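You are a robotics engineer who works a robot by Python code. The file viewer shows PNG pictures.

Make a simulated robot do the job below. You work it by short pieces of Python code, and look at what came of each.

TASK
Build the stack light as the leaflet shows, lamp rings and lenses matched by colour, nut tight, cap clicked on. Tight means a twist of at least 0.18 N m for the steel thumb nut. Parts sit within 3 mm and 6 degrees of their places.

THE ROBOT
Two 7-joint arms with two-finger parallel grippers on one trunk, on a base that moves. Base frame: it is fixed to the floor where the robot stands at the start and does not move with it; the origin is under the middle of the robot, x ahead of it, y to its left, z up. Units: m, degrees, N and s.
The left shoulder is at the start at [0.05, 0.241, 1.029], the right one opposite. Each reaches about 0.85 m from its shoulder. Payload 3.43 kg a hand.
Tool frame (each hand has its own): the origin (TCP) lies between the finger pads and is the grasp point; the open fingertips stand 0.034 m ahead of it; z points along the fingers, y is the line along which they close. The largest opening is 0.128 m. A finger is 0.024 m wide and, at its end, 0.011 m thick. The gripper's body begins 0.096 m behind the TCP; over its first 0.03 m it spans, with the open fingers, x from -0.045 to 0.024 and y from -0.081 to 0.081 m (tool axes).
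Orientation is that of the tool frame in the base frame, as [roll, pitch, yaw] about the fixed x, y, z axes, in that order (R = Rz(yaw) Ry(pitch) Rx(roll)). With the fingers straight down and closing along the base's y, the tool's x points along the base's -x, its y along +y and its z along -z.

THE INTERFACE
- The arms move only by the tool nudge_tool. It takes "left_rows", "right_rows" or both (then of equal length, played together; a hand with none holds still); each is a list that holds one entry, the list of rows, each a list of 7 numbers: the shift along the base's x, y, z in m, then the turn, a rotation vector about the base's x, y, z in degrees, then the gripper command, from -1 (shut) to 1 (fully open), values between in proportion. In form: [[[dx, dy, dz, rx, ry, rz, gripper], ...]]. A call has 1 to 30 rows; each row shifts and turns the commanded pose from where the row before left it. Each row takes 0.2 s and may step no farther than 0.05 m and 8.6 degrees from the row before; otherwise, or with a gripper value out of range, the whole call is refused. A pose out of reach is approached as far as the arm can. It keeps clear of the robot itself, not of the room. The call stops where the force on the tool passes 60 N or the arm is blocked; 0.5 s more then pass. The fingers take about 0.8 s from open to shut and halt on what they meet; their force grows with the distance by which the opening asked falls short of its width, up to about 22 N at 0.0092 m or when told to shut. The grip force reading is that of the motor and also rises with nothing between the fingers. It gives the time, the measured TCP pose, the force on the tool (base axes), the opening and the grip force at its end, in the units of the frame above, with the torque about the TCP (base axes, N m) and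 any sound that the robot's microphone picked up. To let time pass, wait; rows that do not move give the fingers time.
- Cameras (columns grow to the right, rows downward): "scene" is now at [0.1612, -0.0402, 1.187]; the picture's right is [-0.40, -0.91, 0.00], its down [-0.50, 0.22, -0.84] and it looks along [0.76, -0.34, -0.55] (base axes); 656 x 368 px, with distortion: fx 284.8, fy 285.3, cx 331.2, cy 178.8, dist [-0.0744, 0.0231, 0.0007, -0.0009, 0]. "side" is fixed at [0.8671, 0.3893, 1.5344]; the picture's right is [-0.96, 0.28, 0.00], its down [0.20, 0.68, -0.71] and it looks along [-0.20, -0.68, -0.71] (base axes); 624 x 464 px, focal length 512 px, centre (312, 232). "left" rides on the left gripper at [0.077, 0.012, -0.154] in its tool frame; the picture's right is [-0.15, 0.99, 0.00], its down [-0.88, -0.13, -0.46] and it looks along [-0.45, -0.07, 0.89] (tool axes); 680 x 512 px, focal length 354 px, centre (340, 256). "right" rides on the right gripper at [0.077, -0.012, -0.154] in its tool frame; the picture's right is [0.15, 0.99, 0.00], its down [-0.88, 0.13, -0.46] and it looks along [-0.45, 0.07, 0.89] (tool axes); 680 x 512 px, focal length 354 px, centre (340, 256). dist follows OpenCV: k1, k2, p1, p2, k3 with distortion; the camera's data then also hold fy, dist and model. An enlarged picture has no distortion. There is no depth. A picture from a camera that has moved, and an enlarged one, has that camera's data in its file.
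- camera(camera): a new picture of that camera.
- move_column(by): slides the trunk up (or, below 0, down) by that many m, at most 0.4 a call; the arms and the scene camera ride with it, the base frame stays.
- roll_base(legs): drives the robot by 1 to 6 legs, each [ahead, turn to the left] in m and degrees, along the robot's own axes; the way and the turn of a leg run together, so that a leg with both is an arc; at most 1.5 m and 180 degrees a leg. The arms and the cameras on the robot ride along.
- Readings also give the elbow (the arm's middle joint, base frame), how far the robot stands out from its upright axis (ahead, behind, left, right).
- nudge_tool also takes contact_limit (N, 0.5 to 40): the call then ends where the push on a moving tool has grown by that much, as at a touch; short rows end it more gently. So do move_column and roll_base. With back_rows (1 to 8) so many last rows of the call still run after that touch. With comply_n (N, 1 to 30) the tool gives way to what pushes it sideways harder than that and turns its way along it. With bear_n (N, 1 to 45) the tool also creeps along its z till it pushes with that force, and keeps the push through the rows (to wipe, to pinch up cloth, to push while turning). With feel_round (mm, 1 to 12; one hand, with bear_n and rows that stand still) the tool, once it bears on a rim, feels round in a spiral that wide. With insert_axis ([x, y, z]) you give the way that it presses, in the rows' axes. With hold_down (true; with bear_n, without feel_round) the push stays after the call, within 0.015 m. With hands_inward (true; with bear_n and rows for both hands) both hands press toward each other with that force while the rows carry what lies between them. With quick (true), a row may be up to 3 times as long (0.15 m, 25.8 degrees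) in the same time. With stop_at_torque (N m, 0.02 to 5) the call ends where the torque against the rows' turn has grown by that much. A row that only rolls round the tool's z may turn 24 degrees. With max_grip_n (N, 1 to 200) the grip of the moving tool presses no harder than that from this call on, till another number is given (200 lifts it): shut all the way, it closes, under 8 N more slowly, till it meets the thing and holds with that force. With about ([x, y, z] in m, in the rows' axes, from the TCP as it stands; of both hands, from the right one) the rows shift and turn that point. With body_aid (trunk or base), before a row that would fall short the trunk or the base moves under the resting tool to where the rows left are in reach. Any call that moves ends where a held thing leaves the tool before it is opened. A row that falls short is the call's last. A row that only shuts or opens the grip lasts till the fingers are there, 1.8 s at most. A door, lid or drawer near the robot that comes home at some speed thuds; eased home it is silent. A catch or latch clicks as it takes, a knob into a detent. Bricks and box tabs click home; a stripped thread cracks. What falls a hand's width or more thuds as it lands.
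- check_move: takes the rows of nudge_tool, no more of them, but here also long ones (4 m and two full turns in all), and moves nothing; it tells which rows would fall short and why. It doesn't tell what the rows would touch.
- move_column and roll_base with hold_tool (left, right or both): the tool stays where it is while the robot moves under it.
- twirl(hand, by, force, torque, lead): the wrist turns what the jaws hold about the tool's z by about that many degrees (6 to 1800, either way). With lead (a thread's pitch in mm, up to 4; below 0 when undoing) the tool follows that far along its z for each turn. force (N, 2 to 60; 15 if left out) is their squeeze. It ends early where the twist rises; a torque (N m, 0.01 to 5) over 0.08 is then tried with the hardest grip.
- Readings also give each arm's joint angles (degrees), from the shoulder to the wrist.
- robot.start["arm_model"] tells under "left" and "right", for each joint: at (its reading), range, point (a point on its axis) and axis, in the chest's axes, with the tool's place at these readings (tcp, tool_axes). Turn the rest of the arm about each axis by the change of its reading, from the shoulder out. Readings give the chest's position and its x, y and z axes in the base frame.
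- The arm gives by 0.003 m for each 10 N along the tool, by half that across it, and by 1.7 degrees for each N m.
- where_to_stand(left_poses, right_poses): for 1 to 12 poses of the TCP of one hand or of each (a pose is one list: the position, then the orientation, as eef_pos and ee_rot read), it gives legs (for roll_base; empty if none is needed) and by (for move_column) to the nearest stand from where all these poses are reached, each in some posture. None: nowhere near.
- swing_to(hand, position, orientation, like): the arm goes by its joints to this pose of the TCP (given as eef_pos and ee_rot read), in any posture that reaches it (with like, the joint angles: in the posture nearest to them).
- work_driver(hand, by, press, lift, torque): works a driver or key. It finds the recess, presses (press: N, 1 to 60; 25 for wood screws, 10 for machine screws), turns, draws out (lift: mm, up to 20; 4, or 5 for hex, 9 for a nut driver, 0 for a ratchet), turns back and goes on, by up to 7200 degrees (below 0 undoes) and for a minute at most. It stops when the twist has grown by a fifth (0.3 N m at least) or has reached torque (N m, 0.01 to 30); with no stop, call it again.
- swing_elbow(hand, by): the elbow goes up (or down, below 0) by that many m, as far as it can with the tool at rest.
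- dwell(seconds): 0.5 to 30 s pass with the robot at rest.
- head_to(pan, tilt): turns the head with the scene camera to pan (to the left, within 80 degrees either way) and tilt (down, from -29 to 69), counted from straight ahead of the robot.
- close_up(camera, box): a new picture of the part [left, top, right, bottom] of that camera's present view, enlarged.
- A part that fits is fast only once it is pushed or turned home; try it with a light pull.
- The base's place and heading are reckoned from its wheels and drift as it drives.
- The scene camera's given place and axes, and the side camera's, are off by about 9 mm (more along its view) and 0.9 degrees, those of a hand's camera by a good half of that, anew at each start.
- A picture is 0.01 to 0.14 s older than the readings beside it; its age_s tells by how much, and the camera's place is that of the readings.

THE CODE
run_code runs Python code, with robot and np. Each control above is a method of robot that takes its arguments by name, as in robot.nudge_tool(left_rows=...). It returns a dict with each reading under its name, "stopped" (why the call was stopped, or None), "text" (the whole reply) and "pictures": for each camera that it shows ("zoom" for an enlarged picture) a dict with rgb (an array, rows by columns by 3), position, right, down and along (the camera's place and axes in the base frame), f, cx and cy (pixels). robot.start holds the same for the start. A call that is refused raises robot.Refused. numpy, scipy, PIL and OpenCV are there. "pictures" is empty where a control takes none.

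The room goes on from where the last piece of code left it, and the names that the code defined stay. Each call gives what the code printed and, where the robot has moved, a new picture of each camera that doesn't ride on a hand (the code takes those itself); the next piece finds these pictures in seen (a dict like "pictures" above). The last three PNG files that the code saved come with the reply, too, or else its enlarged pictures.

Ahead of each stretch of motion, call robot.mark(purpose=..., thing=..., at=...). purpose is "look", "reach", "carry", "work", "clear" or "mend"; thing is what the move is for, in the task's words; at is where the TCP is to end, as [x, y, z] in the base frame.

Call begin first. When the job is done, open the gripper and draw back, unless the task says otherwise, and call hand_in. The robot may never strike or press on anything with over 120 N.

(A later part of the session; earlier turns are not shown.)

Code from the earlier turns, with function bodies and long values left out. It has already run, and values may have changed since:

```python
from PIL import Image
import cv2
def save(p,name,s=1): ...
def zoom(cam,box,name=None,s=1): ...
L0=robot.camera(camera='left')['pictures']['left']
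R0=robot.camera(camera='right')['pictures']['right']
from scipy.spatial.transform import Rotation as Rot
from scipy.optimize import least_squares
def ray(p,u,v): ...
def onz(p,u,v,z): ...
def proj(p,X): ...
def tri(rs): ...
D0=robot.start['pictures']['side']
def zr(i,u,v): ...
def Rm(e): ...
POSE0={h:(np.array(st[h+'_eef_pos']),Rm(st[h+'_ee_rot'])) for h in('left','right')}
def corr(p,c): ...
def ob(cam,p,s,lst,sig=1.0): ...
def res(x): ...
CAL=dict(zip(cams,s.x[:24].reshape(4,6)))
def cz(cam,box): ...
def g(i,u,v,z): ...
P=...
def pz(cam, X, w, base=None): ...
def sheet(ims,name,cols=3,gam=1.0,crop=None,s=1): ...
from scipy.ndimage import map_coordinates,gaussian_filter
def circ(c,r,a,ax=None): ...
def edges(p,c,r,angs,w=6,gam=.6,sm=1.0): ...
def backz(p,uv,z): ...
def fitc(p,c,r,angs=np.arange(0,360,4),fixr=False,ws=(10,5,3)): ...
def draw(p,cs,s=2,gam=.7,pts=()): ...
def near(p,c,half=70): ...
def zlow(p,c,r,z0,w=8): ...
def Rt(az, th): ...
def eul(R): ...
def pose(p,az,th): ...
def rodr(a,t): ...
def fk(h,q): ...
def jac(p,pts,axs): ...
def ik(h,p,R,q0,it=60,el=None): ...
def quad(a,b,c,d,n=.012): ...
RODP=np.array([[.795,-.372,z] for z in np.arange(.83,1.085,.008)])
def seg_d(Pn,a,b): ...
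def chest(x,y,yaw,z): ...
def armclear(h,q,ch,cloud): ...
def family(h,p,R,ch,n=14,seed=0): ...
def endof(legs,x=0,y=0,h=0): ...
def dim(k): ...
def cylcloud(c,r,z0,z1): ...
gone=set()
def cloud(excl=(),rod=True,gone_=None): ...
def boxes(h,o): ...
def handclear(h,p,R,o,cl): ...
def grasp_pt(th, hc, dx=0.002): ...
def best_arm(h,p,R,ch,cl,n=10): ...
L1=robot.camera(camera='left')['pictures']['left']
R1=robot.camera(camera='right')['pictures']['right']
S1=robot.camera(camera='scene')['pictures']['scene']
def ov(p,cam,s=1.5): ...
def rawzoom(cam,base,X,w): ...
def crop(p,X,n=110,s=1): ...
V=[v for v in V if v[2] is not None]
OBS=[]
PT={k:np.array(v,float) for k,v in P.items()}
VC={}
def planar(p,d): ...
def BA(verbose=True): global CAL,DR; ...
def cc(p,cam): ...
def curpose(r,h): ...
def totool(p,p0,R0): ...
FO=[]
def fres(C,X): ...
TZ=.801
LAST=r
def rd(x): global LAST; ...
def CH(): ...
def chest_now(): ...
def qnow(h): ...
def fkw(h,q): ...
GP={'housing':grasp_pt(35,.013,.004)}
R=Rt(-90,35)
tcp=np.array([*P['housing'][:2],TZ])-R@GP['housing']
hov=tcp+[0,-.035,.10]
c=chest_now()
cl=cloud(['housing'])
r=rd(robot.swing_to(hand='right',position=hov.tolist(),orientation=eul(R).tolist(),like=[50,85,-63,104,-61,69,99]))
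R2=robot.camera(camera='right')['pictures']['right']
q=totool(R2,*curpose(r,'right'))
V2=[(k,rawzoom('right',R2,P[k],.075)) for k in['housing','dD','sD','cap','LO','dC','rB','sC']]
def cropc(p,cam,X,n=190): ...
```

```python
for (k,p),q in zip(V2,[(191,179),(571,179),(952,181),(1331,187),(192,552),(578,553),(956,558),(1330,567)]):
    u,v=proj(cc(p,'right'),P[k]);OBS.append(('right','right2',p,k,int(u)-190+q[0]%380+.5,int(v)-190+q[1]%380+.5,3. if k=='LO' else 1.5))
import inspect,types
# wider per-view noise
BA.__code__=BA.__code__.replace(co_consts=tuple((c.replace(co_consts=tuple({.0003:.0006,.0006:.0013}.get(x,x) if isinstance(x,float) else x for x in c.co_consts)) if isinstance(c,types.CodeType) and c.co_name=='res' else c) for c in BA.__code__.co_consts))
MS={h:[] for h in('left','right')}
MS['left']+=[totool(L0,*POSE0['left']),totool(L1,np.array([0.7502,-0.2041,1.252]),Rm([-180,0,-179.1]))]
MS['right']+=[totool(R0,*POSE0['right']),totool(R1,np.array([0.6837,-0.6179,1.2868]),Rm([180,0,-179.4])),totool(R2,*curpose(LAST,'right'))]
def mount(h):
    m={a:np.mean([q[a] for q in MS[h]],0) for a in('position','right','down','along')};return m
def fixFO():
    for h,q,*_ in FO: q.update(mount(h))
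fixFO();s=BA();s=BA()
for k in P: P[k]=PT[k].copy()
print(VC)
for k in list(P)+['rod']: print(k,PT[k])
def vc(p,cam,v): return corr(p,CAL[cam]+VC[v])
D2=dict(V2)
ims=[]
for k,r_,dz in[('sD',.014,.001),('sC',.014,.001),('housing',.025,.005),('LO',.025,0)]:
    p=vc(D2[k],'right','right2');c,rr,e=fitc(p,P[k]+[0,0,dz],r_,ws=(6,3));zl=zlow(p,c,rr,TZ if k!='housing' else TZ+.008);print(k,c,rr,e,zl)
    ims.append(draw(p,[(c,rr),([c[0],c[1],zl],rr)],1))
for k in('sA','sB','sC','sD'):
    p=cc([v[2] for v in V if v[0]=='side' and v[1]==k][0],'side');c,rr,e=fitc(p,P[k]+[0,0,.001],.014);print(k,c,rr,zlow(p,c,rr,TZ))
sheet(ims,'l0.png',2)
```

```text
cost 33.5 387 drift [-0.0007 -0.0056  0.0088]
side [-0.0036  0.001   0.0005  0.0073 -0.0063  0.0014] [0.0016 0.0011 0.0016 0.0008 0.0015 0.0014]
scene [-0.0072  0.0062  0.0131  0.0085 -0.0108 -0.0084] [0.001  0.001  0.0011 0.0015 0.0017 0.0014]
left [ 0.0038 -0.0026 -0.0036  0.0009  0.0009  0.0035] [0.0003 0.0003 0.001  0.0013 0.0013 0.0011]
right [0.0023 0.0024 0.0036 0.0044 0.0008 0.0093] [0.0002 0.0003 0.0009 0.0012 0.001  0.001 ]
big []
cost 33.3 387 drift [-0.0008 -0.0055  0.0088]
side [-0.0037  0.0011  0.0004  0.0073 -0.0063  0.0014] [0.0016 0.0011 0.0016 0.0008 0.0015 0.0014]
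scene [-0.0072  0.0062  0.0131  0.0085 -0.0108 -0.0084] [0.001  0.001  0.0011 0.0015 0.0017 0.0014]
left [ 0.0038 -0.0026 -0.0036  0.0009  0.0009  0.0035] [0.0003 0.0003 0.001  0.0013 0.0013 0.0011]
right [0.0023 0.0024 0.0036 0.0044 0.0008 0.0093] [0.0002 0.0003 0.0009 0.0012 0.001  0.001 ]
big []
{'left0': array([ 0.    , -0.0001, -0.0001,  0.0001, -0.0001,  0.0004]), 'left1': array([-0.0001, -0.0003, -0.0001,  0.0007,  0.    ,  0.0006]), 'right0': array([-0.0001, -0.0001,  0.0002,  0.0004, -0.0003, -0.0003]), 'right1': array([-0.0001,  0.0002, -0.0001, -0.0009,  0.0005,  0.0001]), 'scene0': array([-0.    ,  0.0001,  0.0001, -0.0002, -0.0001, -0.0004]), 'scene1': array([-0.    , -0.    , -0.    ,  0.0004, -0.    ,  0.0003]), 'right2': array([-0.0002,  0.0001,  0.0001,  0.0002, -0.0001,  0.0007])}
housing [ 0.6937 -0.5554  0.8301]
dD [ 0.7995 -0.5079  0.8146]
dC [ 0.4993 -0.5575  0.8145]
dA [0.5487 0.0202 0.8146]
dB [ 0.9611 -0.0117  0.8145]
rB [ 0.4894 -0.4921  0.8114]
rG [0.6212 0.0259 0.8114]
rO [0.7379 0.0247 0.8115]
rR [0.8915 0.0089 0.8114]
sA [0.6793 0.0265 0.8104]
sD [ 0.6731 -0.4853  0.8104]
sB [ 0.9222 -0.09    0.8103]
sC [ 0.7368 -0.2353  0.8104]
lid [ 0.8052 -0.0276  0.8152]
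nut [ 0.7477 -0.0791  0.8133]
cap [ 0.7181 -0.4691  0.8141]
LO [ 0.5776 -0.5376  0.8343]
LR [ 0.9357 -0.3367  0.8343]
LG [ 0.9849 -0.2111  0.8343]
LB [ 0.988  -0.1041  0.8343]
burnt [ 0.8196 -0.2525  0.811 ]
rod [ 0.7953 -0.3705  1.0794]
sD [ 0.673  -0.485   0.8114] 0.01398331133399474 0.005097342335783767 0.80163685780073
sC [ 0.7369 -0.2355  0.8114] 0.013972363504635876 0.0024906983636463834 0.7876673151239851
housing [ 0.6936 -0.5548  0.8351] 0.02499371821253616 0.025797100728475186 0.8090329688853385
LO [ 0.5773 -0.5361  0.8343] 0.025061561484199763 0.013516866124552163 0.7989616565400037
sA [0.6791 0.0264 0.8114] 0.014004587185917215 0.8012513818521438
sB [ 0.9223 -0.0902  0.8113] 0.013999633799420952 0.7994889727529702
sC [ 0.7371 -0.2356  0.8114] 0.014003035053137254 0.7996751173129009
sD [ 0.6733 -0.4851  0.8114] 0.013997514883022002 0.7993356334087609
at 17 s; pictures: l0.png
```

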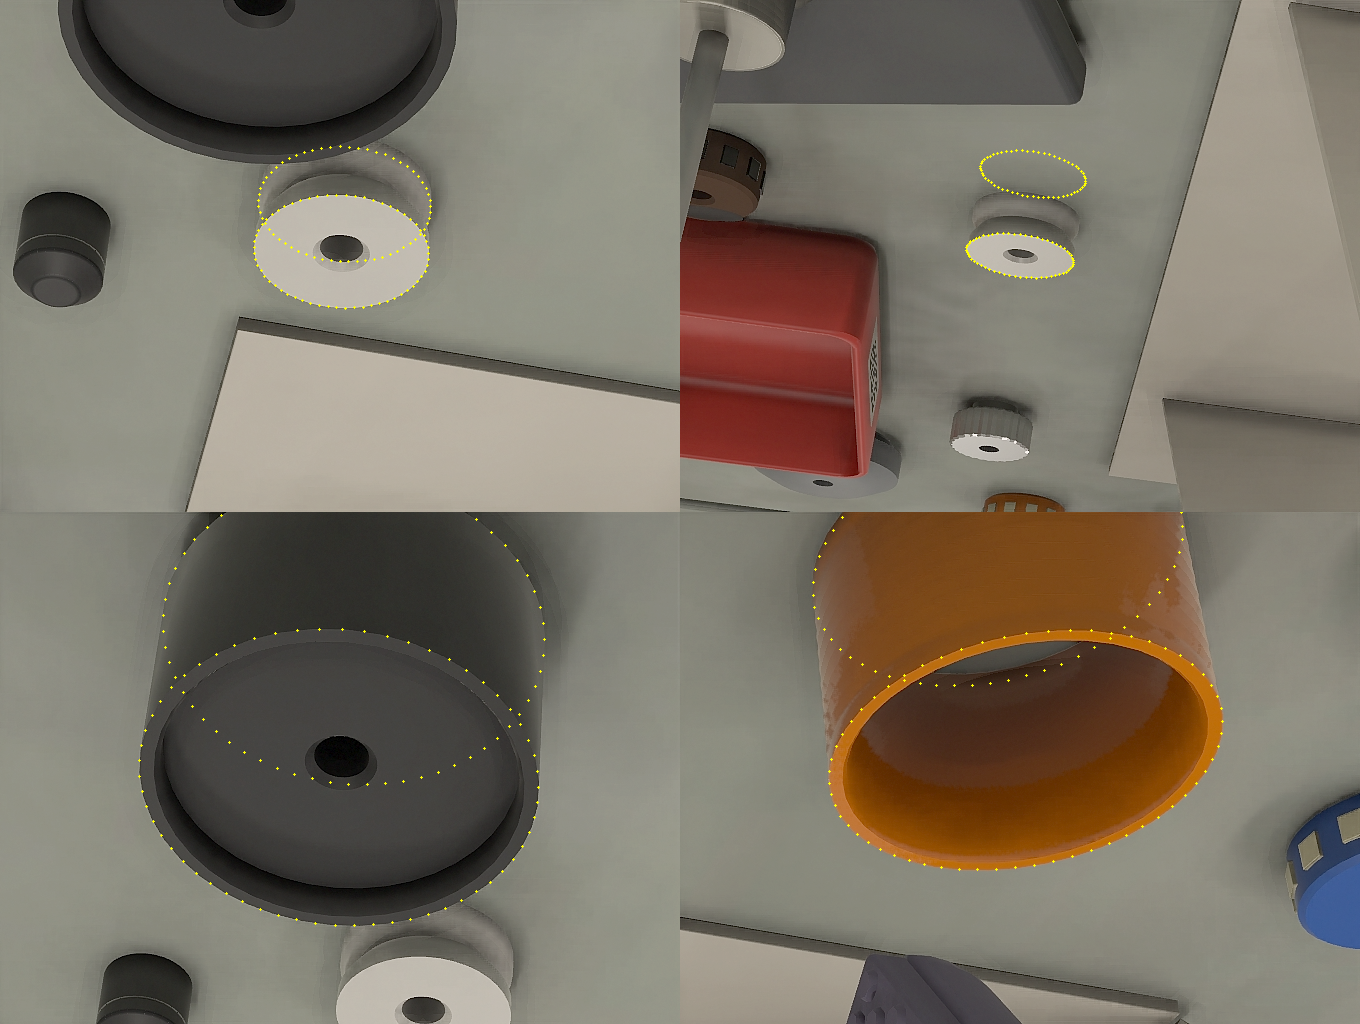

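```python
TZ=.7995
CMD={'right':(hov.copy(),Rt(-90,35)),'left':curpose(LAST,'left')};GR={'left':1.,'right':1.}
def g_of(o): return float(np.clip(2*o/.128-1,-1,1))
from scipy.spatial.transform import Slerp
def smooth_path(keys,step=.03,rad=.05,dstep=7.,ease=True):
    """keys: list of (pos,R,g). Rounded polyline, returns sampled poses (without the first)."""
    Ps=np.array([k[0] for k in keys]);Rs=Rot.from_matrix([k[1] for k in keys]);Gs=np.array([k[2] for k in keys],float);n=len(keys)
    L=np.linalg.norm(np.diff(Ps,axis=0),axis=1);T=np.linspace(0,n-1,(n-1)*200+1)
    pos=np.stack([np.interp(T,range(n),Ps[:,i]) for i in range(3)],1)
    for i in range(1,n-1):
        if min(L[i-1],L[i])<1e-4: continue
        rr=rad[i-1] if np.ndim(rad) else rad
        a=min(.5,rr/L[i-1]);b=min(.5,rr/L[i])
        if a<=0: continue
        m=(T>i-a)&(T<i+b);t=T[m];u=np.where(t<i,.5*(t-(i-a))/a,.5+.5*(t-i)/b)[:,None]
        pos[m]=(1-u)**2*(Ps[i]+a*(Ps[i-1]-Ps[i]))+2*u*(1-u)*Ps[i]+u**2*(Ps[i]+b*(Ps[i+1]-Ps[i]))
    sl=Slerp(range(n),Rs);RR=sl(T)
    c=np.maximum(np.linalg.norm(np.diff(pos,axis=0),axis=1)/step,np.degrees((RR[1:]*RR[:-1].inv()).magnitude())/dstep)+1e-9
    S=np.r_[0,np.cumsum(c)];N=max(1,int(np.ceil(S[-1]+(1.5 if ease and S[-1]>1 else 0))))
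    w=np.ones(N)
    if ease and N>=3: w[0]=.55;w[-1]=.35
    if ease and N>=5: w[-2]=.7
    s=np.cumsum(w)/w.sum()*S[-1];t=np.clip(np.interp(s,S,T),0,n-1)
    return [(np.array([np.interp(x,T,pos[:,i]) for i in range(3)]),sl(x).as_matrix(),float(np.interp(x,range(n),Gs))) for x in t]
def torows(h,poses):
    p,R=CMD[h];rows=[]
    for q,Q,g in poses:
        rows.append([float(v) for v in[*(q-p),*np.degrees(Rot.from_matrix(Q@R.T).as_rotvec()),g]]);p,R=q,Q
    return rows
def brief(r,h):
    p,R=curpose(r,h);e=(p-CMD[h][0])*1000;a=np.degrees(Rot.from_matrix(R@CMD[h][1].T).as_rotvec())
    print(h,'t',r['t'],'p',p,'err',np.round(e,1),np.round(a,1),'F',r[h+'_force'],'M',r[h+'_moment'],'open',r[h+'_opening'],'gf',r[h+'_gripper_force'],'q',r[h+'_joint angles'],'el',r[h+'_elbow'],'chest',r['chest position'],'STOP' if r['stopped'] else '',r['stopped'] or '')
    std={'stopped','text','t','pictures','trunk travel left (down, up)','robot x, y, heading','stands out','chest position','chest axes','head pan, tilt'}
    std|={a+b for a in('left_','right_') for b in('eef_pos','ee_rot','force','moment','opening','gripper_force','joint angles','elbow')}
    ex={k:v for k,v in r.items() if k not in std}
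    if ex: print('   extra',ex)
def play(PS,quiet=False,**kw):
    """PS: dict hand-> poses"""
    n=max(len(v) for v in PS.values());PS={h:v+[v[-1]]*(n-len(v)) for h,v in PS.items()}
    for i in range(0,n,30):
        rows={h+'_rows':[torows(h,v[i:i+30])] for h,v in PS.items()}
        r=rd(robot.nudge_tool(**rows,**kw))
        for h,v in PS.items():
            l=v[i:i+30][-1];CMD[h]=(l[0].copy(),l[1]);GR[h]=l[2]
            if not quiet: brief(r,h)
            p,R=curpose(r,h)
            if r['stopped'] or np.linalg.norm(p-l[0])>.003: CMD[h]=(p,l[1] if Rot.from_matrix(R@l[1].T).magnitude()<.015 else R)
        if r['stopped']: break
    return r
def plan(h,keys,**kw):
    ks=[(CMD[h][0],CMD[h][1],GR[h])]
    for k in keys: ks.append((np.array(k[0],float),ks[-1][1] if k[1] is None else k[1],ks[-1][2] if k[2] is None else k[2]))
    return smooth_path(ks,**kw)
def sim(h,poses,cl,o=None):
    c=chest_now();q=qnow(h);hc=[];ac=[];err=0;Q=[]
    for p,R,g in poses:
        q,e=ik(h,c[1].T@(p-c[0]),c[1].T@R,q);err=max(err,e);Q.append(np.degrees(q))
        hc.append(handclear(h,p,R,o if o else (g+1)*.064,cl));ac.append(armclear(h,q,c,cl)[0])
    print('sim',h,len(poses),'rows; hand',round(min(hc),3),'@',int(np.argmin(hc)),'arm',round(min(ac),3),'@',int(np.argmin(ac)),'ikerr',round(err,4),'q',np.round(Q[-1]),'min',np.round(np.min(Q,0)),'max',np.round(np.max(Q,0)))
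    return min(hc),min(ac),err
def grip(h,o,**kw):
    return play({h:[(CMD[h][0],CMD[h][1],g_of(o))]},**kw)
R=Rt(-90,35);tcp=np.array([*P['housing'][:2],TZ])-R@GP['housing']
ps=plan('right',[(tcp+[0,-.008,.035],R,g_of(.07)),(tcp,R,g_of(.066))],step=.022)
sim('right',ps,cloud(['housing']))
r=play({'right':ps})
R3=robot.camera(camera='right')['pictures']['right'];MS['right'].append(totool(R3,*curpose(r,'right')));print(MS['right'][-1]['position'])
p=rawzoom('right',R3,P['housing'],.13)
Image.fromarray(draw(cc(p,'right'),[([*P['housing'][:2],TZ+.036],.025)],1,.7)).save('l0.png')
```

```text
sim right 7 rows; hand 0.045 @ 6 arm 0.158 @ 6 ikerr 0.0001 q [ 38.  75. -64.  99. -69.  58.  97.] min [ 38.  75. -64.  99. -69.  58.  97.] max [ 44.  84. -58. 104. -62.  68.  99.]
right t 19.8 p [ 0.693  -0.5672  0.847 ] err [-0.7  1.9 -0.2] [0.  0.  0.2] F [0.3, -0.1, -0.4] M [0.01, 0.03, 0.0] open 0.0699 gf 0.0 q [41.9, 76.1, -68.6, 100.3, -67.8, 56.6, 97.3] el [0.439, -0.807, 1.1631] chest [0.3137, -0.2712, 1.2262]  
   extra {"right joints allow a turn about the tool's z of": [70.0, -270.0]}
[ 0.0786 -0.0117 -0.155 ]
at 20 s; pictures: scene, side, l0.png
```

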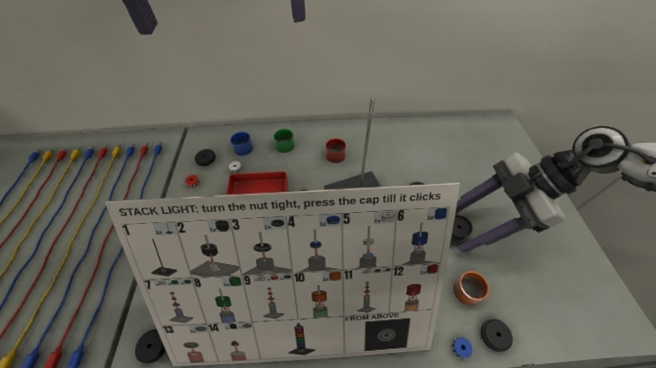

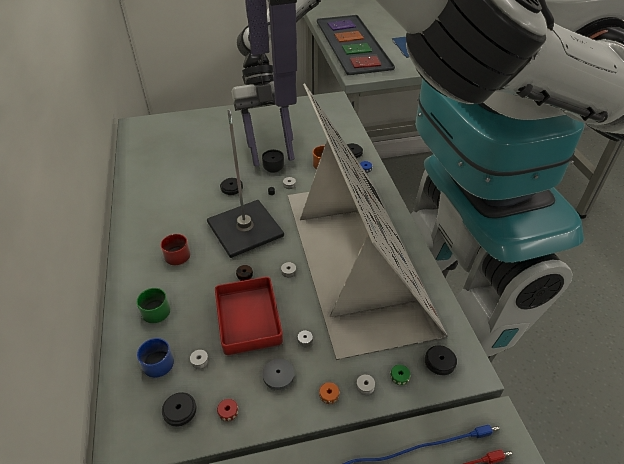

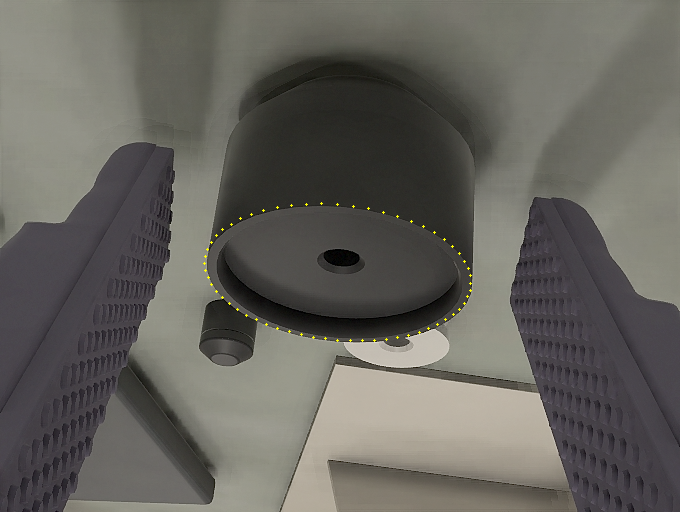

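```python
r=grip('right',0,max_grip_n=14)
def basis(n):
    n=n/np.linalg.norm(n);a=np.array([1.,0,0]);a=a-n*(a@n);a/=np.linalg.norm(a);return a,np.cross(n,a),n
def circ3(c,n,r,dz,angs):
    a,b,n=basis(n);t=np.radians(np.asarray(angs,float));return c+n*dz+r*(np.outer(np.cos(t),a)+np.outer(np.sin(t),b))
def prep(p,gam=.6,sm=1.):
    if '_im' not in p:
        im=(np.asarray(p['rgb']).astype(np.float32)/255)**gam
        p['_im']=np.stack([gaussian_filter(im[...,k],sm) for k in range(3)],-1)
    return p['_im']
def search(p,uv,nr,w):
    im=prep(p);H,W=im.shape[:2];ss=np.arange(-w,w+.01,.25)
    pts=uv[:,None,:]+ss[None,:,None]*nr[:,None,:]
    ok=(pts.min((1,2))>2)&(pts[...,0].max(1)<W-3)&(pts[...,1].max(1)<H-3)
    v=np.stack([map_coordinates(im[...,k],[pts[...,1]-.5,pts[...,0]-.5],order=3,prefilter=False,mode='nearest') for k in range(3)],-1)
    gr=np.linalg.norm(np.gradient(v,axis=1),axis=2);i=gr.argmax(1);ok&=(i>0)&(i<len(ss)-1)&(gr.max(1)>.0012)
    return pts[np.arange(len(uv)),i],ok
def arcs(p,c,spec):
    a0=np.degrees(np.arctan2(*(p['position'][:2]-c[:2])[::-1]))
    if spec=='all': return np.arange(0,360,4.)
    if spec[0]=='n': return a0+np.arange(-spec[1],spec[1]+.1,3.)
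    if spec[0]=='f': return a0+180+np.arange(-spec[1],spec[1]+.1,3.)
def fit3(views,c0,n0=(0,0,1),ws=(9,4,2.5),tilt=.05,zsig=None):
    """views: list of (pic,[(r,dz,arcspec)]); fits the bottom centre c and the axis n"""
    x=np.r_[c0,n0[0]/n0[2],n0[1]/n0[2]].astype(float);z0=c0[2]
    for w in ws:
        E=[]
        for p,cs in views:
            for r_,dz,spec in cs:
                n=np.r_[x[3:],1];an=arcs(p,x[:3],spec);uv=proj(p,circ3(x[:3],n,r_,dz,an));t=proj(p,circ3(x[:3],n,r_,dz,an+.5))-proj(p,circ3(x[:3],n,r_,dz,an-.5))
                t/=np.linalg.norm(t,axis=1)[:,None];nr=np.stack([t[:,1],-t[:,0]],1);e,ok=search(p,uv,nr,w)
                E.append((p,r_,dz,an[ok],e[ok],nr[ok]))
        def f(x):
            o=[((proj(p,circ3(x[:3],np.r_[x[3:],1],r_,dz,an))-e)*nr).sum(1) for p,r_,dz,an,e,nr in E]
            return np.concatenate(o)
        def ff(x): return np.r_[f(x),np.repeat((x[3:]-[n0[0]/n0[2],n0[1]/n0[2]])/tilt/5,25),np.repeat([(x[2]-z0)/zsig/5] if zsig else [],25)]
        s=least_squares(ff,x,loss='cauchy',f_scale=max(.4,w/6),x_scale=[.001,.001,.001,.02,.02]);x=s.x
    rr=f(x);n=np.r_[x[3:],1];n/=np.linalg.norm(n)
    return x[:3],n,(round(float(np.median(abs(rr))),2),int((abs(rr)<1).sum()),len(rr))
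def draw3(p,c,n,cs,s=1,gam=.65,pts=()):
    a=(255*(np.asarray(p['rgb'])/255)**gam).astype(np.uint8)
    if s!=1: a=cv2.resize(a,None,fx=s,fy=s,interpolation=cv2.INTER_CUBIC)
    a=np.ascontiguousarray(a)
    for r_,dz,spec in cs:
        for u,v in proj(p,circ3(c,n,r_,dz,arcs(p,c,spec)[::2])): cv2.circle(a,(int(u*s),int(v*s)),1,(255,255,0),-1)
    for X in pts:
        u,v=proj(p,X); cv2.drawMarker(a,(int(u*s),int(v*s)),(255,0,255),cv2.MARKER_CROSS,12,1)
    return a
def handpic(h,X,w):
    """zoom of hand camera round X, posed from the TCP reading and the calibrated mount"""
    p0,R0=curpose(LAST,h);m=mount(h)
    def place(q):
        q=dict(q);q['position']=p0+R0@m['position']
        for a in('right','down','along'): q[a]=R0@m[a]
        return q
    base=place({'f':354.3,'cx':340.,'cy':256.,'rgb':np.zeros((512,680,3))})
    return cc(place(rawzoom(h,base,X,w)),h)
MODEL={'housing':[(.025,.036,'all'),(.0225,.036,('n',60))]}
c0=np.array([*P['housing'][:2],TZ]);p=handpic('right',c0+[0,0,.02],.09)
c,n,qf=fit3([(p,MODEL['housing'])],c0);print(c,n,qf)
p0,R0_=curpose(LAST,'right');print('in hand',R0_.T@(c-p0),GP['housing'])
Image.fromarray(draw3(p,c,n,MODEL['housing'],1.5)).save('l0.png')
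```

```text
right t 20.9 p [ 0.694  -0.5684  0.8465] err [ 0.3  0.7 -0.7] [-0.   0.1  0.3] F [-0.2, -0.1, -0.4] M [0.06, -0.01, 0.0] open 0.0484 gf 13.6 q [42.0, 76.0, -68.6, 100.1, -67.8, 56.8, 97.3] el [0.4402, -0.8092, 1.162] chest [0.3137, -0.2712, 1.2262]  
   extra {'left_mean force': [-0.1, 0.07, 0.05], 'right_mean force': [0.08, 0.03, -0.22], "right joints allow a turn about the tool's z of": [70.0, -270.0]}
[ 0.6939 -0.5558  0.7994] [ 0.0009 -0.0064  1.    ] (0.24, 79, 91)
in hand [0.0167 0.     0.0458] [0.0162 0.     0.0469]
at 21 s; pictures: scene, side, l0.png
```

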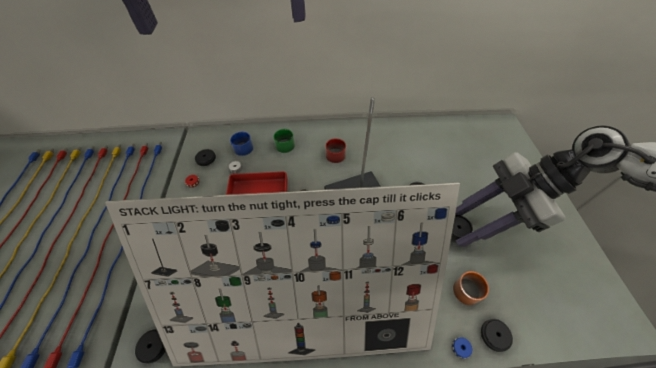

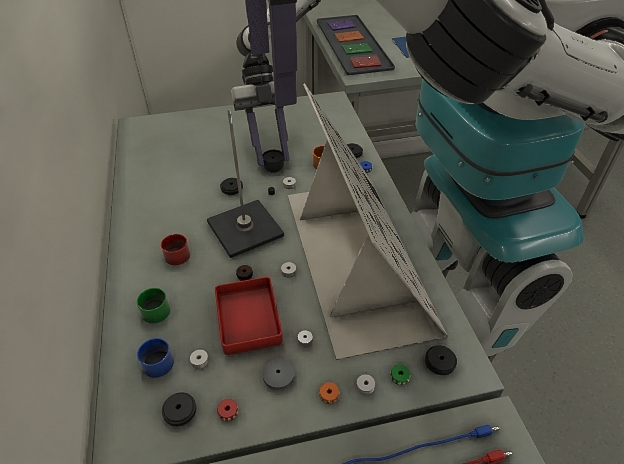

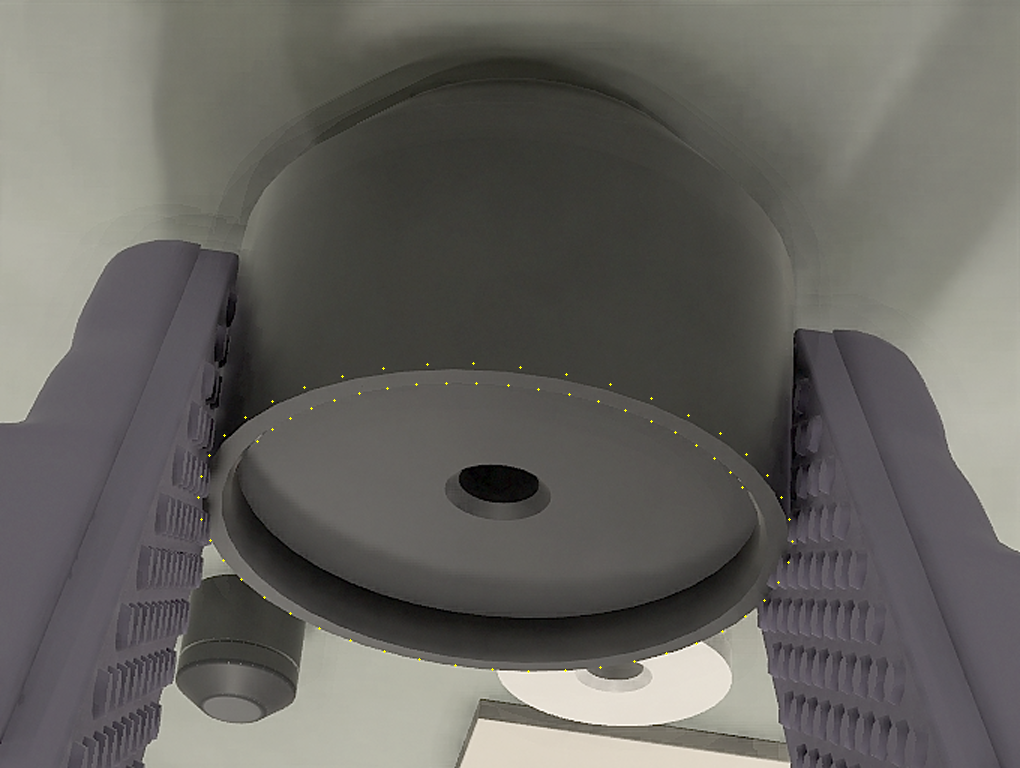

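```python
def fitr(p,c,n,r0,dz,spec='all',w=4):
    an=arcs(p,c,spec);uv=proj(p,circ3(c,n,r0,dz,an));t=proj(p,circ3(c,n,r0,dz,an+.5))-proj(p,circ3(c,n,r0,dz,an-.5))
    t/=np.linalg.norm(t,axis=1)[:,None];nr=np.stack([t[:,1],-t[:,0]],1);e,ok=search(p,uv,nr,w)
    s=least_squares(lambda x:((proj(p,circ3(c,n,x[0],x[1],an[ok]))-e[ok])*nr[ok]).sum(1),[r0,dz],loss='cauchy',f_scale=.5,x_scale=.001)
    return s.x,round(float(np.median(abs(s.fun))),2)
MODEL['housing']=[(.025,.036,'all')]
c,n,qf=fit3([(p,MODEL['housing'])],c0);print(c,n,qf,fitr(p,c,n,.023,.036),fitr(p,c,n,.0045,.032))
INH={}
def sethold(h,c,n):
    p0,R0=curpose(LAST,h);INH[h]=(R0.T@(c-p0),R0.T@n);print('in hand',*INH[h])
sethold('right',c,n)
ROD=PT['rod'].copy()
def tcp_for(h,X,R): return np.array(X,float)-R@INH[h][0]
R=Rt(-90,35);T=lambda X:tcp_for('right',X,R)
end=T(ROD+[0,0,.012])
ps=plan('right',[(T([c[0],c[1],.90]),R,None),(T([.775,-.46,1.105]),R,None),(T(ROD+[0,0,.02]),R,None),(end,R,None)],step=.035,rad=[.05,.04,.004])
gone.add('housing');sim('right',ps,cloud(),o=.05)
def partclear(h,ps,r_,H,cl):
    m=[]
    for p0,R0,g in ps:
        c=p0+R0@INH[h][0];d=np.linalg.norm(cl[:,:2]-c[:2],axis=1)-r_;dz=np.maximum(c[2]-cl[:,2],cl[:,2]-c[2]-H)
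        m.append(np.hypot(np.maximum(d,0),np.maximum(dz,0)).min())
    print('part clear',np.round(m,3));return min(m)
partclear('right',ps,.025,.036,cloud())
robot.mark(purpose='carry',thing='black housing',at=T([ROD[0],ROD[1],.828]).tolist())
r=play({'right':ps})
def look(h,X,w=.08):
    out={'hand':handpic(h,X,w)}
    out['side']=cc(rawzoom('side',D0,X,w),'side')
    out['scene']=cc(rawzoom('scene',S1,X,w),'scene')
    return out
LK=look('right',ROD+[0,0,.02],.1)
p0,R0_=curpose(LAST,'right');c=p0+R0_@INH['right'][0];n=R0_@INH['right'][1]
sheet([draw3(q,c,n,MODEL['housing'],pts=[ROD,c]) for q in LK.values()],'l0.png',2)
```

```text
[ 0.6938 -0.5547  0.7989] [ 0.0013 -0.      1.    ] (0.16, 77, 85) (array([0.0232, 0.036 ]), 0.13) (array([0.0045, 0.0315]), 0.16)
in hand [0.0161 0.0001 0.0468] [-0.5736  0.0002 -0.8192]
sim right 14 rows; hand 0.036 @ 13 arm 0.167 @ 4 ikerr 0.0 q [ 81.  44. -58.  95. -72.  88. 144.] min [ 43.  44. -68.  95. -72.  58.  99.] max [ 82.  81. -54. 109. -65.  92. 144.]
part clear [0.035 0.054 0.082 0.109 0.108 0.096 0.086 0.087 0.089 0.07  0.045 0.023 0.022 0.013]
right t 24.0 p [ 0.7949 -0.384   1.1382] err [-0.5  0.2 -0.8] [0.  0.2 0.1] F [-0.6, 0.8, -0.7] M [-0.04, -0.02, 0.01] open 0.0484 gf 12.9 q [80.6, 43.3, -57.0, 95.1, -73.0, 89.2, 144.3] el [0.608, -0.7105, 1.1989] chest [0.3138, -0.2714, 1.2262]  
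   extra {"right joints allow a turn about the tool's z of": [30.0, -310.0]}
at 24 s; pictures: scene, side, l0.png
```

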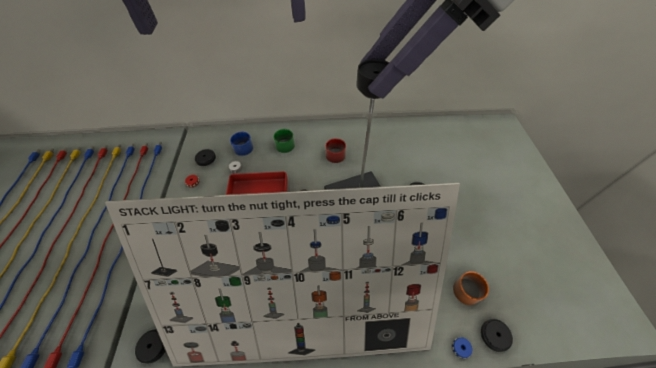

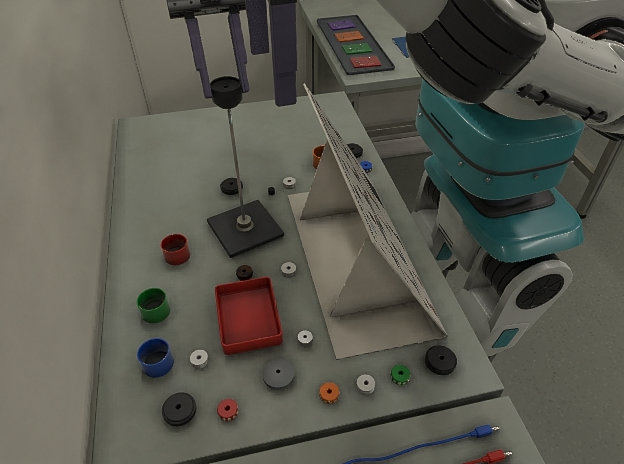

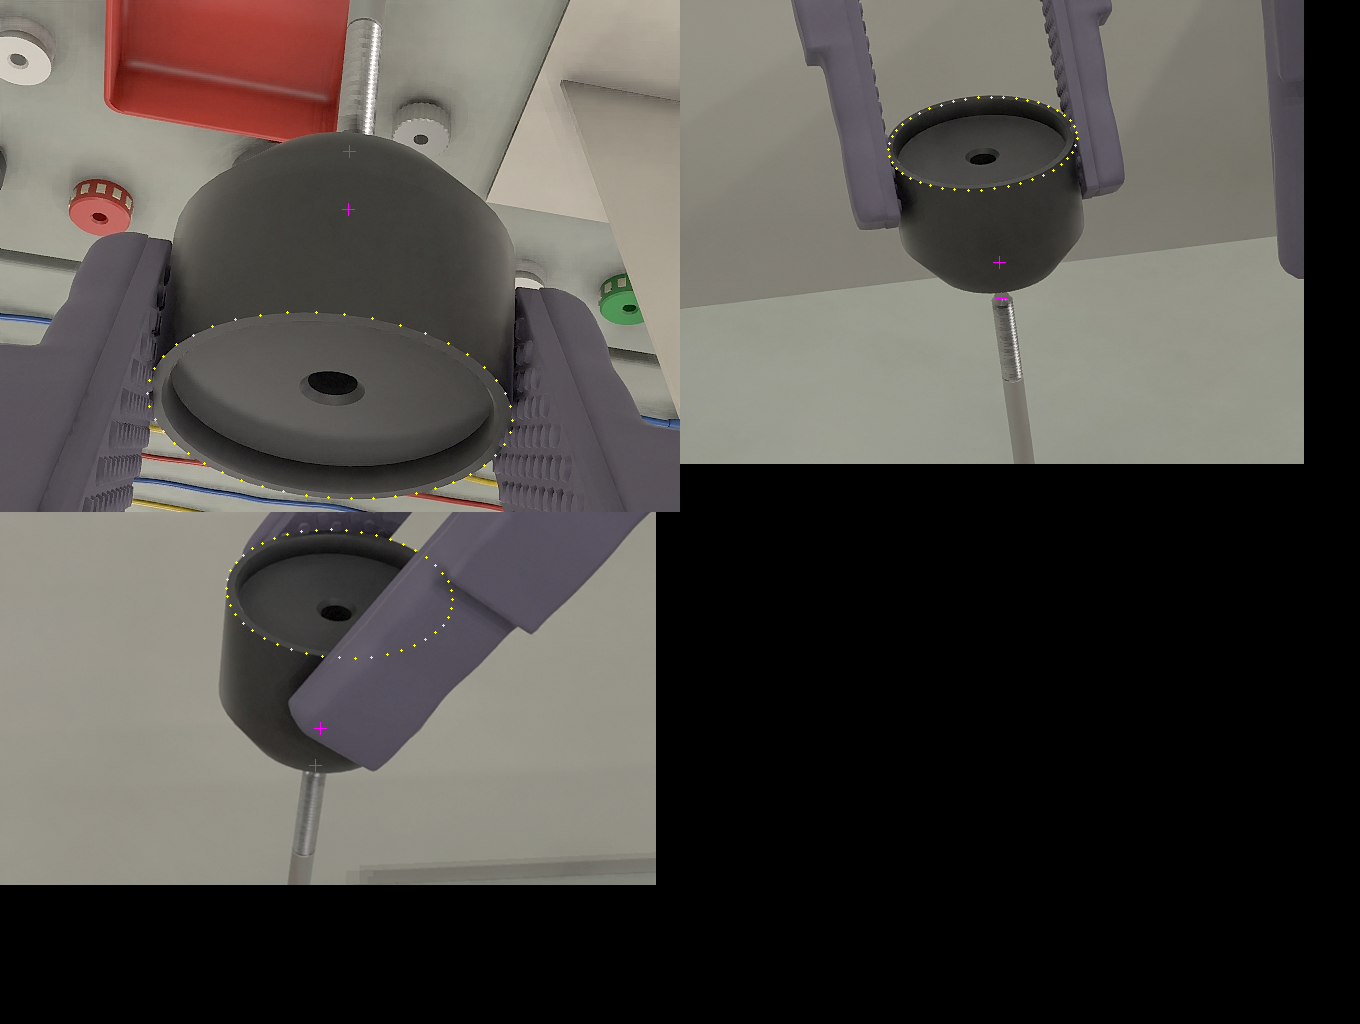

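```python
def lat(p,X):
    d=np.r_[(X-p['position'])[:2],0];d/=np.linalg.norm(d);return np.array([-d[1],d[0],0])
def rodoff(p,zs,w=7,R0=None):
    R0=ROD if R0 is None else R0
    e=lat(p,R0);off=0.;rad=.003
    for ww in(w,3):
        D=[]
        for sg in(-1,1):
            X=np.array([[R0[0],R0[1],z] for z in zs])+e*(off+sg*rad);uv=proj(p,X);t=proj(p,X+[0,0,.001])-uv;t/=np.linalg.norm(t,axis=1)[:,None];nr=np.stack([t[:,1],-t[:,0]],1)
            k=((proj(p,X+e*.001)-uv)*nr).sum(1)/.001
            q,ok=search(p,uv,nr,ww);d=(((q-uv)*nr).sum(1)/k)[ok]
            if len(d)<5: return None
            D.append((off+sg*rad+np.median(d),np.median(abs(d-np.median(d)))))
        off=(D[0][0]+D[1][0])/2
    return off,(D[1][0]-D[0][0])/2,max(D[0][1],D[1][1])
def measure(h,LK,model,show=True,zs=None,cs=None):
    p0,R0=curpose(LAST,h);c=p0+R0@INH[h][0];n=R0@INH[h][1]
    c,n,q=fit3([(LK['hand'],model if cs is None else cs.get('hand',model))],c,n);print('hand fit',c,n,q);sethold(h,c,n)
    A_=[];b=[];ims=[]
    zs=np.arange(ROD[2]-.042,ROD[2]-.022,.0005) if zs is None else zs
    for k,p in LK.items():
        mm=model if cs is None else cs.get(k,model)
        ck,nk,q=(c,n,q) if k=='hand' else fit3([(p,mm)],c,n,tilt=.0005,zsig=.0001,ws=(8,4,2.5))
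        ro=rodoff(p,zs);e=lat(p,ROD)
        ims.append(draw3(p,ck,nk,mm,pts=[ck]+([[*(ROD+e*(ro[0]+sg*ro[1]))[:2],z] for sg in(-1,1) for z in(zs[0],zs[-1])] if ro else [])))
        if ro is None: print(k,'no rod');continue
        d=(ck-ROD)@e-ro[0];print(k,'e',e[:2],'part',np.round((ck-ROD)*1000,2),q,'rod',np.round(np.array(ro)*1000,2),'rel',round(d*1000,2))
        A_.append(e[:2]);b.append(d)
    A_=np.array(A_);b=np.array(b);x=np.linalg.lstsq(np.vstack([A_,.1*np.eye(2)]),np.r_[b,.1*(c-ROD)[:2]],rcond=None)[0]
    print('OFFSET mm',np.round(x*1000,2),'resid',np.round((A_@x-b)*1000,2),'gap',round((c[2]-ROD[2])*1000,1),'tilt',np.round(np.degrees(n[:2]),2))
    if show: sheet(ims,'l0.png',min(3,len(ims)),crop=(90,0,590,512))
    return x,c,n
LK=look('right',ROD+[0,0,.005],.12)
x,c,n=measure('right',LK,MODEL['housing'])
```

```text
hand fit [ 0.7946 -0.3701  1.0906] [ 0.0027 -0.0014  1.    ] (0.15, 52, 59)
in hand [0.016  0.0001 0.047 ] [-0.5724  0.0002 -0.82  ]
hand e [-0.9982 -0.0603] part [-0.73  0.36 11.15] (0.15, 52, 59) rod [0.51 2.82 0.07] rel 0.19
side e [ 0.9959 -0.0904] part [-0.16 -0.98 11.15] (0.05, 75, 86) rod [0.   2.93 0.  ] rel -0.07
scene e [0.2831 0.9591] part [-0.61  0.04 11.16] (0.12, 22, 28) rod [-0.    2.87  0.06] rel -0.14
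OFFSET mm [-0.14 -0.11] resid [-0.05 -0.05 -0.  ] gap 11.2 tilt [ 0.15 -0.08]
at 24 s; pictures: l0.png
```

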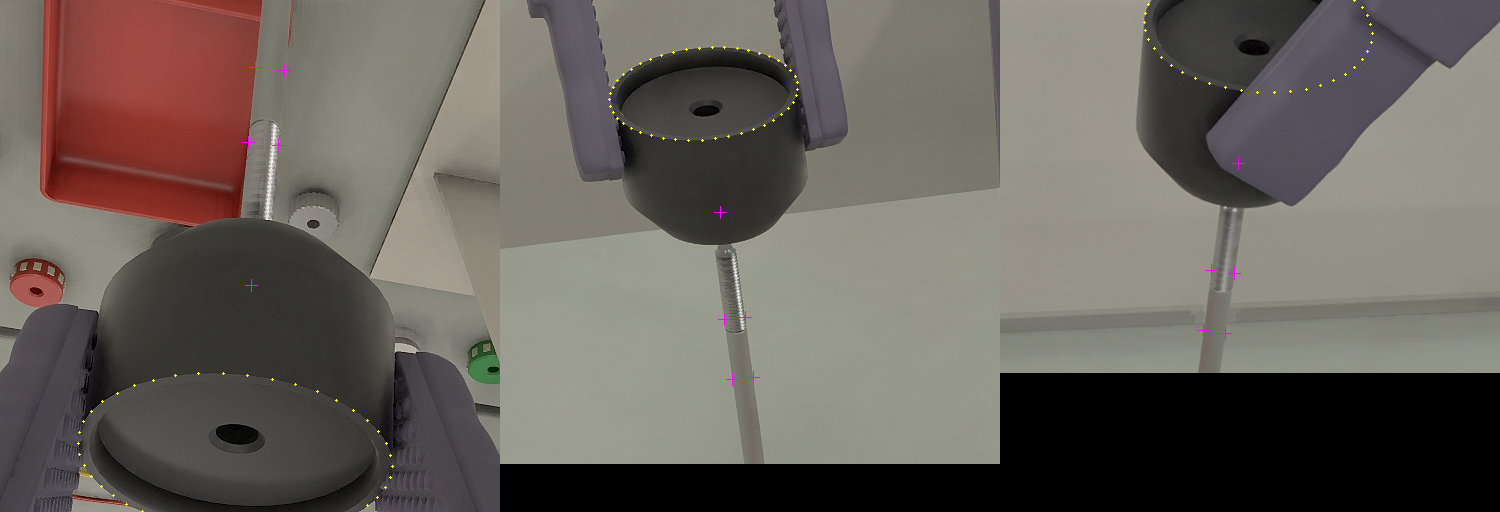

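```python
def down(h,dz,dxy=(0,0),step=.005,**kw):
    p,R=CMD[h];n=max(1,int(np.ceil(abs(dz)/step)))
    ps=[(p+np.array([dxy[0],dxy[1],-dz*(i+1)/n]),R,GR[h]) for i in range(n)]
    return play({h:ps},**kw)
r=down('right',.052,-x,contact_limit=4)
def state(h,model,w=.12,cs=None,dzs=(-.042,-.022)):
    p0,R0=curpose(LAST,h);c=p0+R0@INH[h][0]
    LK=look(h,c+[0,0,.005],w)
    return measure(h,LK,model,zs=np.arange(c[2]+dzs[0],c[2]+dzs[1],.0005),cs=cs)
x,c,n=state('right',MODEL['housing'])
```

```text
right t 26.6 p [ 0.7965 -0.3834  1.0867] err [ 0.9  0.7 -0.3] [-0.   0.1  0.3] F [1.1, 0.1, -0.3] M [-0.02, 0.01, 0.03] open 0.0484 gf 13.0 q [74.6, 45.1, -58.8, 97.5, -76.2, 84.0, 141.4] el [0.5946, -0.717, 1.1739] chest [0.3138, -0.2712, 1.2262]  
   extra {"right joints allow a turn about the tool's z of": [30.0, -310.0]}
hand fit [ 0.7959 -0.3695  1.0394] [ 0.0092 -0.0106  0.9999] (0.25, 51, 72)
in hand [0.0157 0.0005 0.0467] [-0.5648 -0.0077 -0.8252]
hand e [-0.9974 -0.0719] part [  0.52   1.04 -39.97] (0.25, 51, 72) rod [-0.45  2.95  0.09] rel -0.14
side e [ 0.9959 -0.0904] part [  0.16   0.65 -39.96] (0.42, 71, 83) rod [-0.    2.93  0.  ] rel 0.1
scene e [0.2833 0.959 ] part [ -1.33   0.49 -39.95] (0.33, 53, 57) rod [-0.    2.93  0.  ] rel 0.09
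OFFSET mm [0.12 0.07] resid [0.01 0.01 0.01] gap -40.0 tilt [ 0.53 -0.61]
at 27 s; pictures: scene, side, l0.png
```

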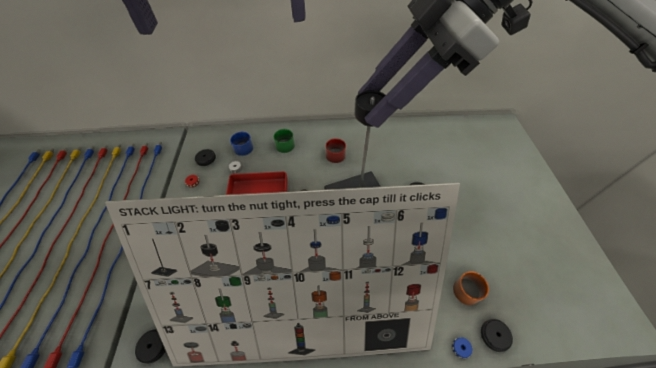

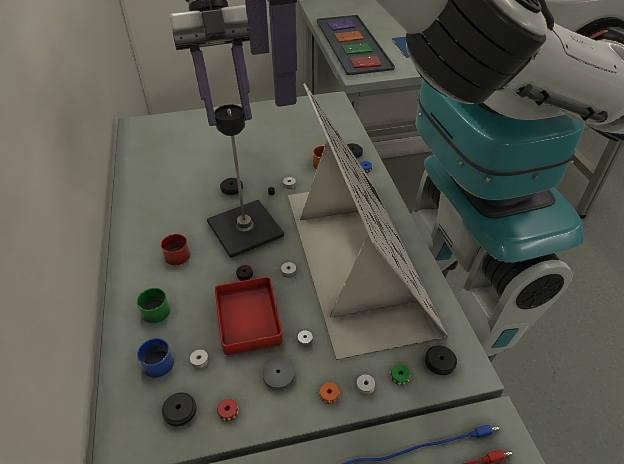

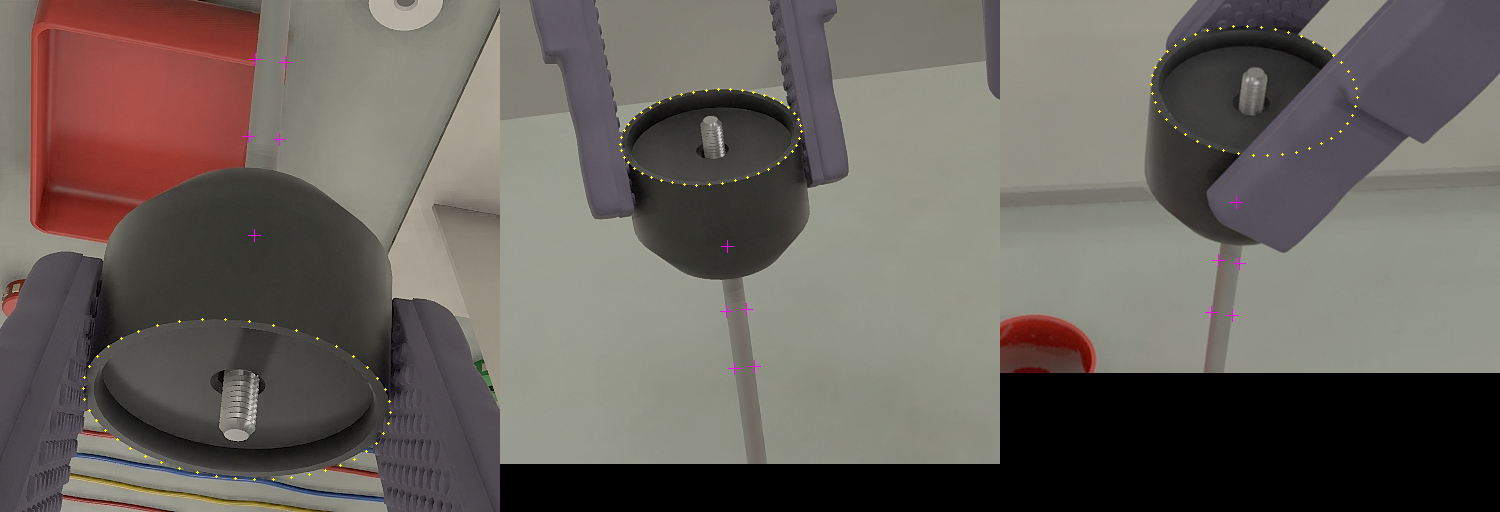

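```python
INH['right']=(np.array([.016,.0001,.047]),INH['right'][1])
def partz(h): return (CMD[h][0]+CMD[h][1]@INH[h][0])[2]
ps=plan('right',[(CMD['right'][0]-[0,0,partz('right')-.837],None,None)],step=.016)
sim('right',ps,cloud(rod=False),o=.05);print(min(handclear('right',p_,R_,.05,RODP[RODP[:,2]>(p_[2]+.03)]) for p_,R_,g in ps))
r=play({'right':ps})
r=down('right',.013,step=.002,contact_limit=3)
print('part z',(curpose(r,'right')[0]+curpose(r,'right')[1]@INH['right'][0]))
p0,R0_=curpose(LAST,'right');c=p0+R0_@INH['right'][0]
LK=look('right',c+[0,0,.01],.12)
sheet([draw3(q,c,np.array([0,0,1.]),MODEL['housing'],pts=[c]) for q in LK.values()],'l0.png',3,crop=(90,0,590,512))
```

```text
sim right 15 rows; hand 0.041 @ 14 arm 0.103 @ 14 ikerr 0.0001 q [ 55.  44. -67.  92. -87.  65. 127.] min [ 55.  44. -67.  92. -87.  65. 127.] max [ 74.  46. -59.  98. -77.  83. 141.]
0.028169183211781343
right t 29.9 p [ 0.7948 -0.3836  0.8854] err [-0.8  0.5  0.7] [-0.   0.2  0.3] F [-2.4, -0.9, -0.7] M [-0.01, 0.05, 0.04] open 0.0484 gf 12.5 q [54.8, 44.0, -67.2, 91.2, -86.9, 64.8, 126.2] el [0.5668, -0.7109, 1.0968] chest [0.3134, -0.2708, 1.2293]  
   extra {"right joints allow a turn about the tool's z of": [40.0, -290.0]}
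right t 31.7 p [ 0.7956 -0.3837  0.8777] err [0.  0.4 6. ] [ 0.  -0.   0.2] F [0.3, 0.8, 0.2] M [0.01, 0.02, 0.03] open 0.0484 gf 12.8 q [54.1, 43.9, -67.4, 90.7, -87.3, 64.0, 125.7] el [0.5671, -0.7099, 1.0935] chest [0.3135, -0.2707, 1.2292] STOP stopped in row 6 (right hand): the force on the tool changed by as much as was asked; the commanded pose now lies on the row's line, as far along as the tool got
   extra {"right joints allow a turn about the tool's z of": [40.0, -290.0], 'stopped in row 6 (right hand)': "the force on the tool changed by as much as was asked; the commanded pose now lies on the row's line, as far along as the tool got"}
part z [ 0.7955 -0.3698  0.83  ]
at 32 s; pictures: scene, side, l0.png
```

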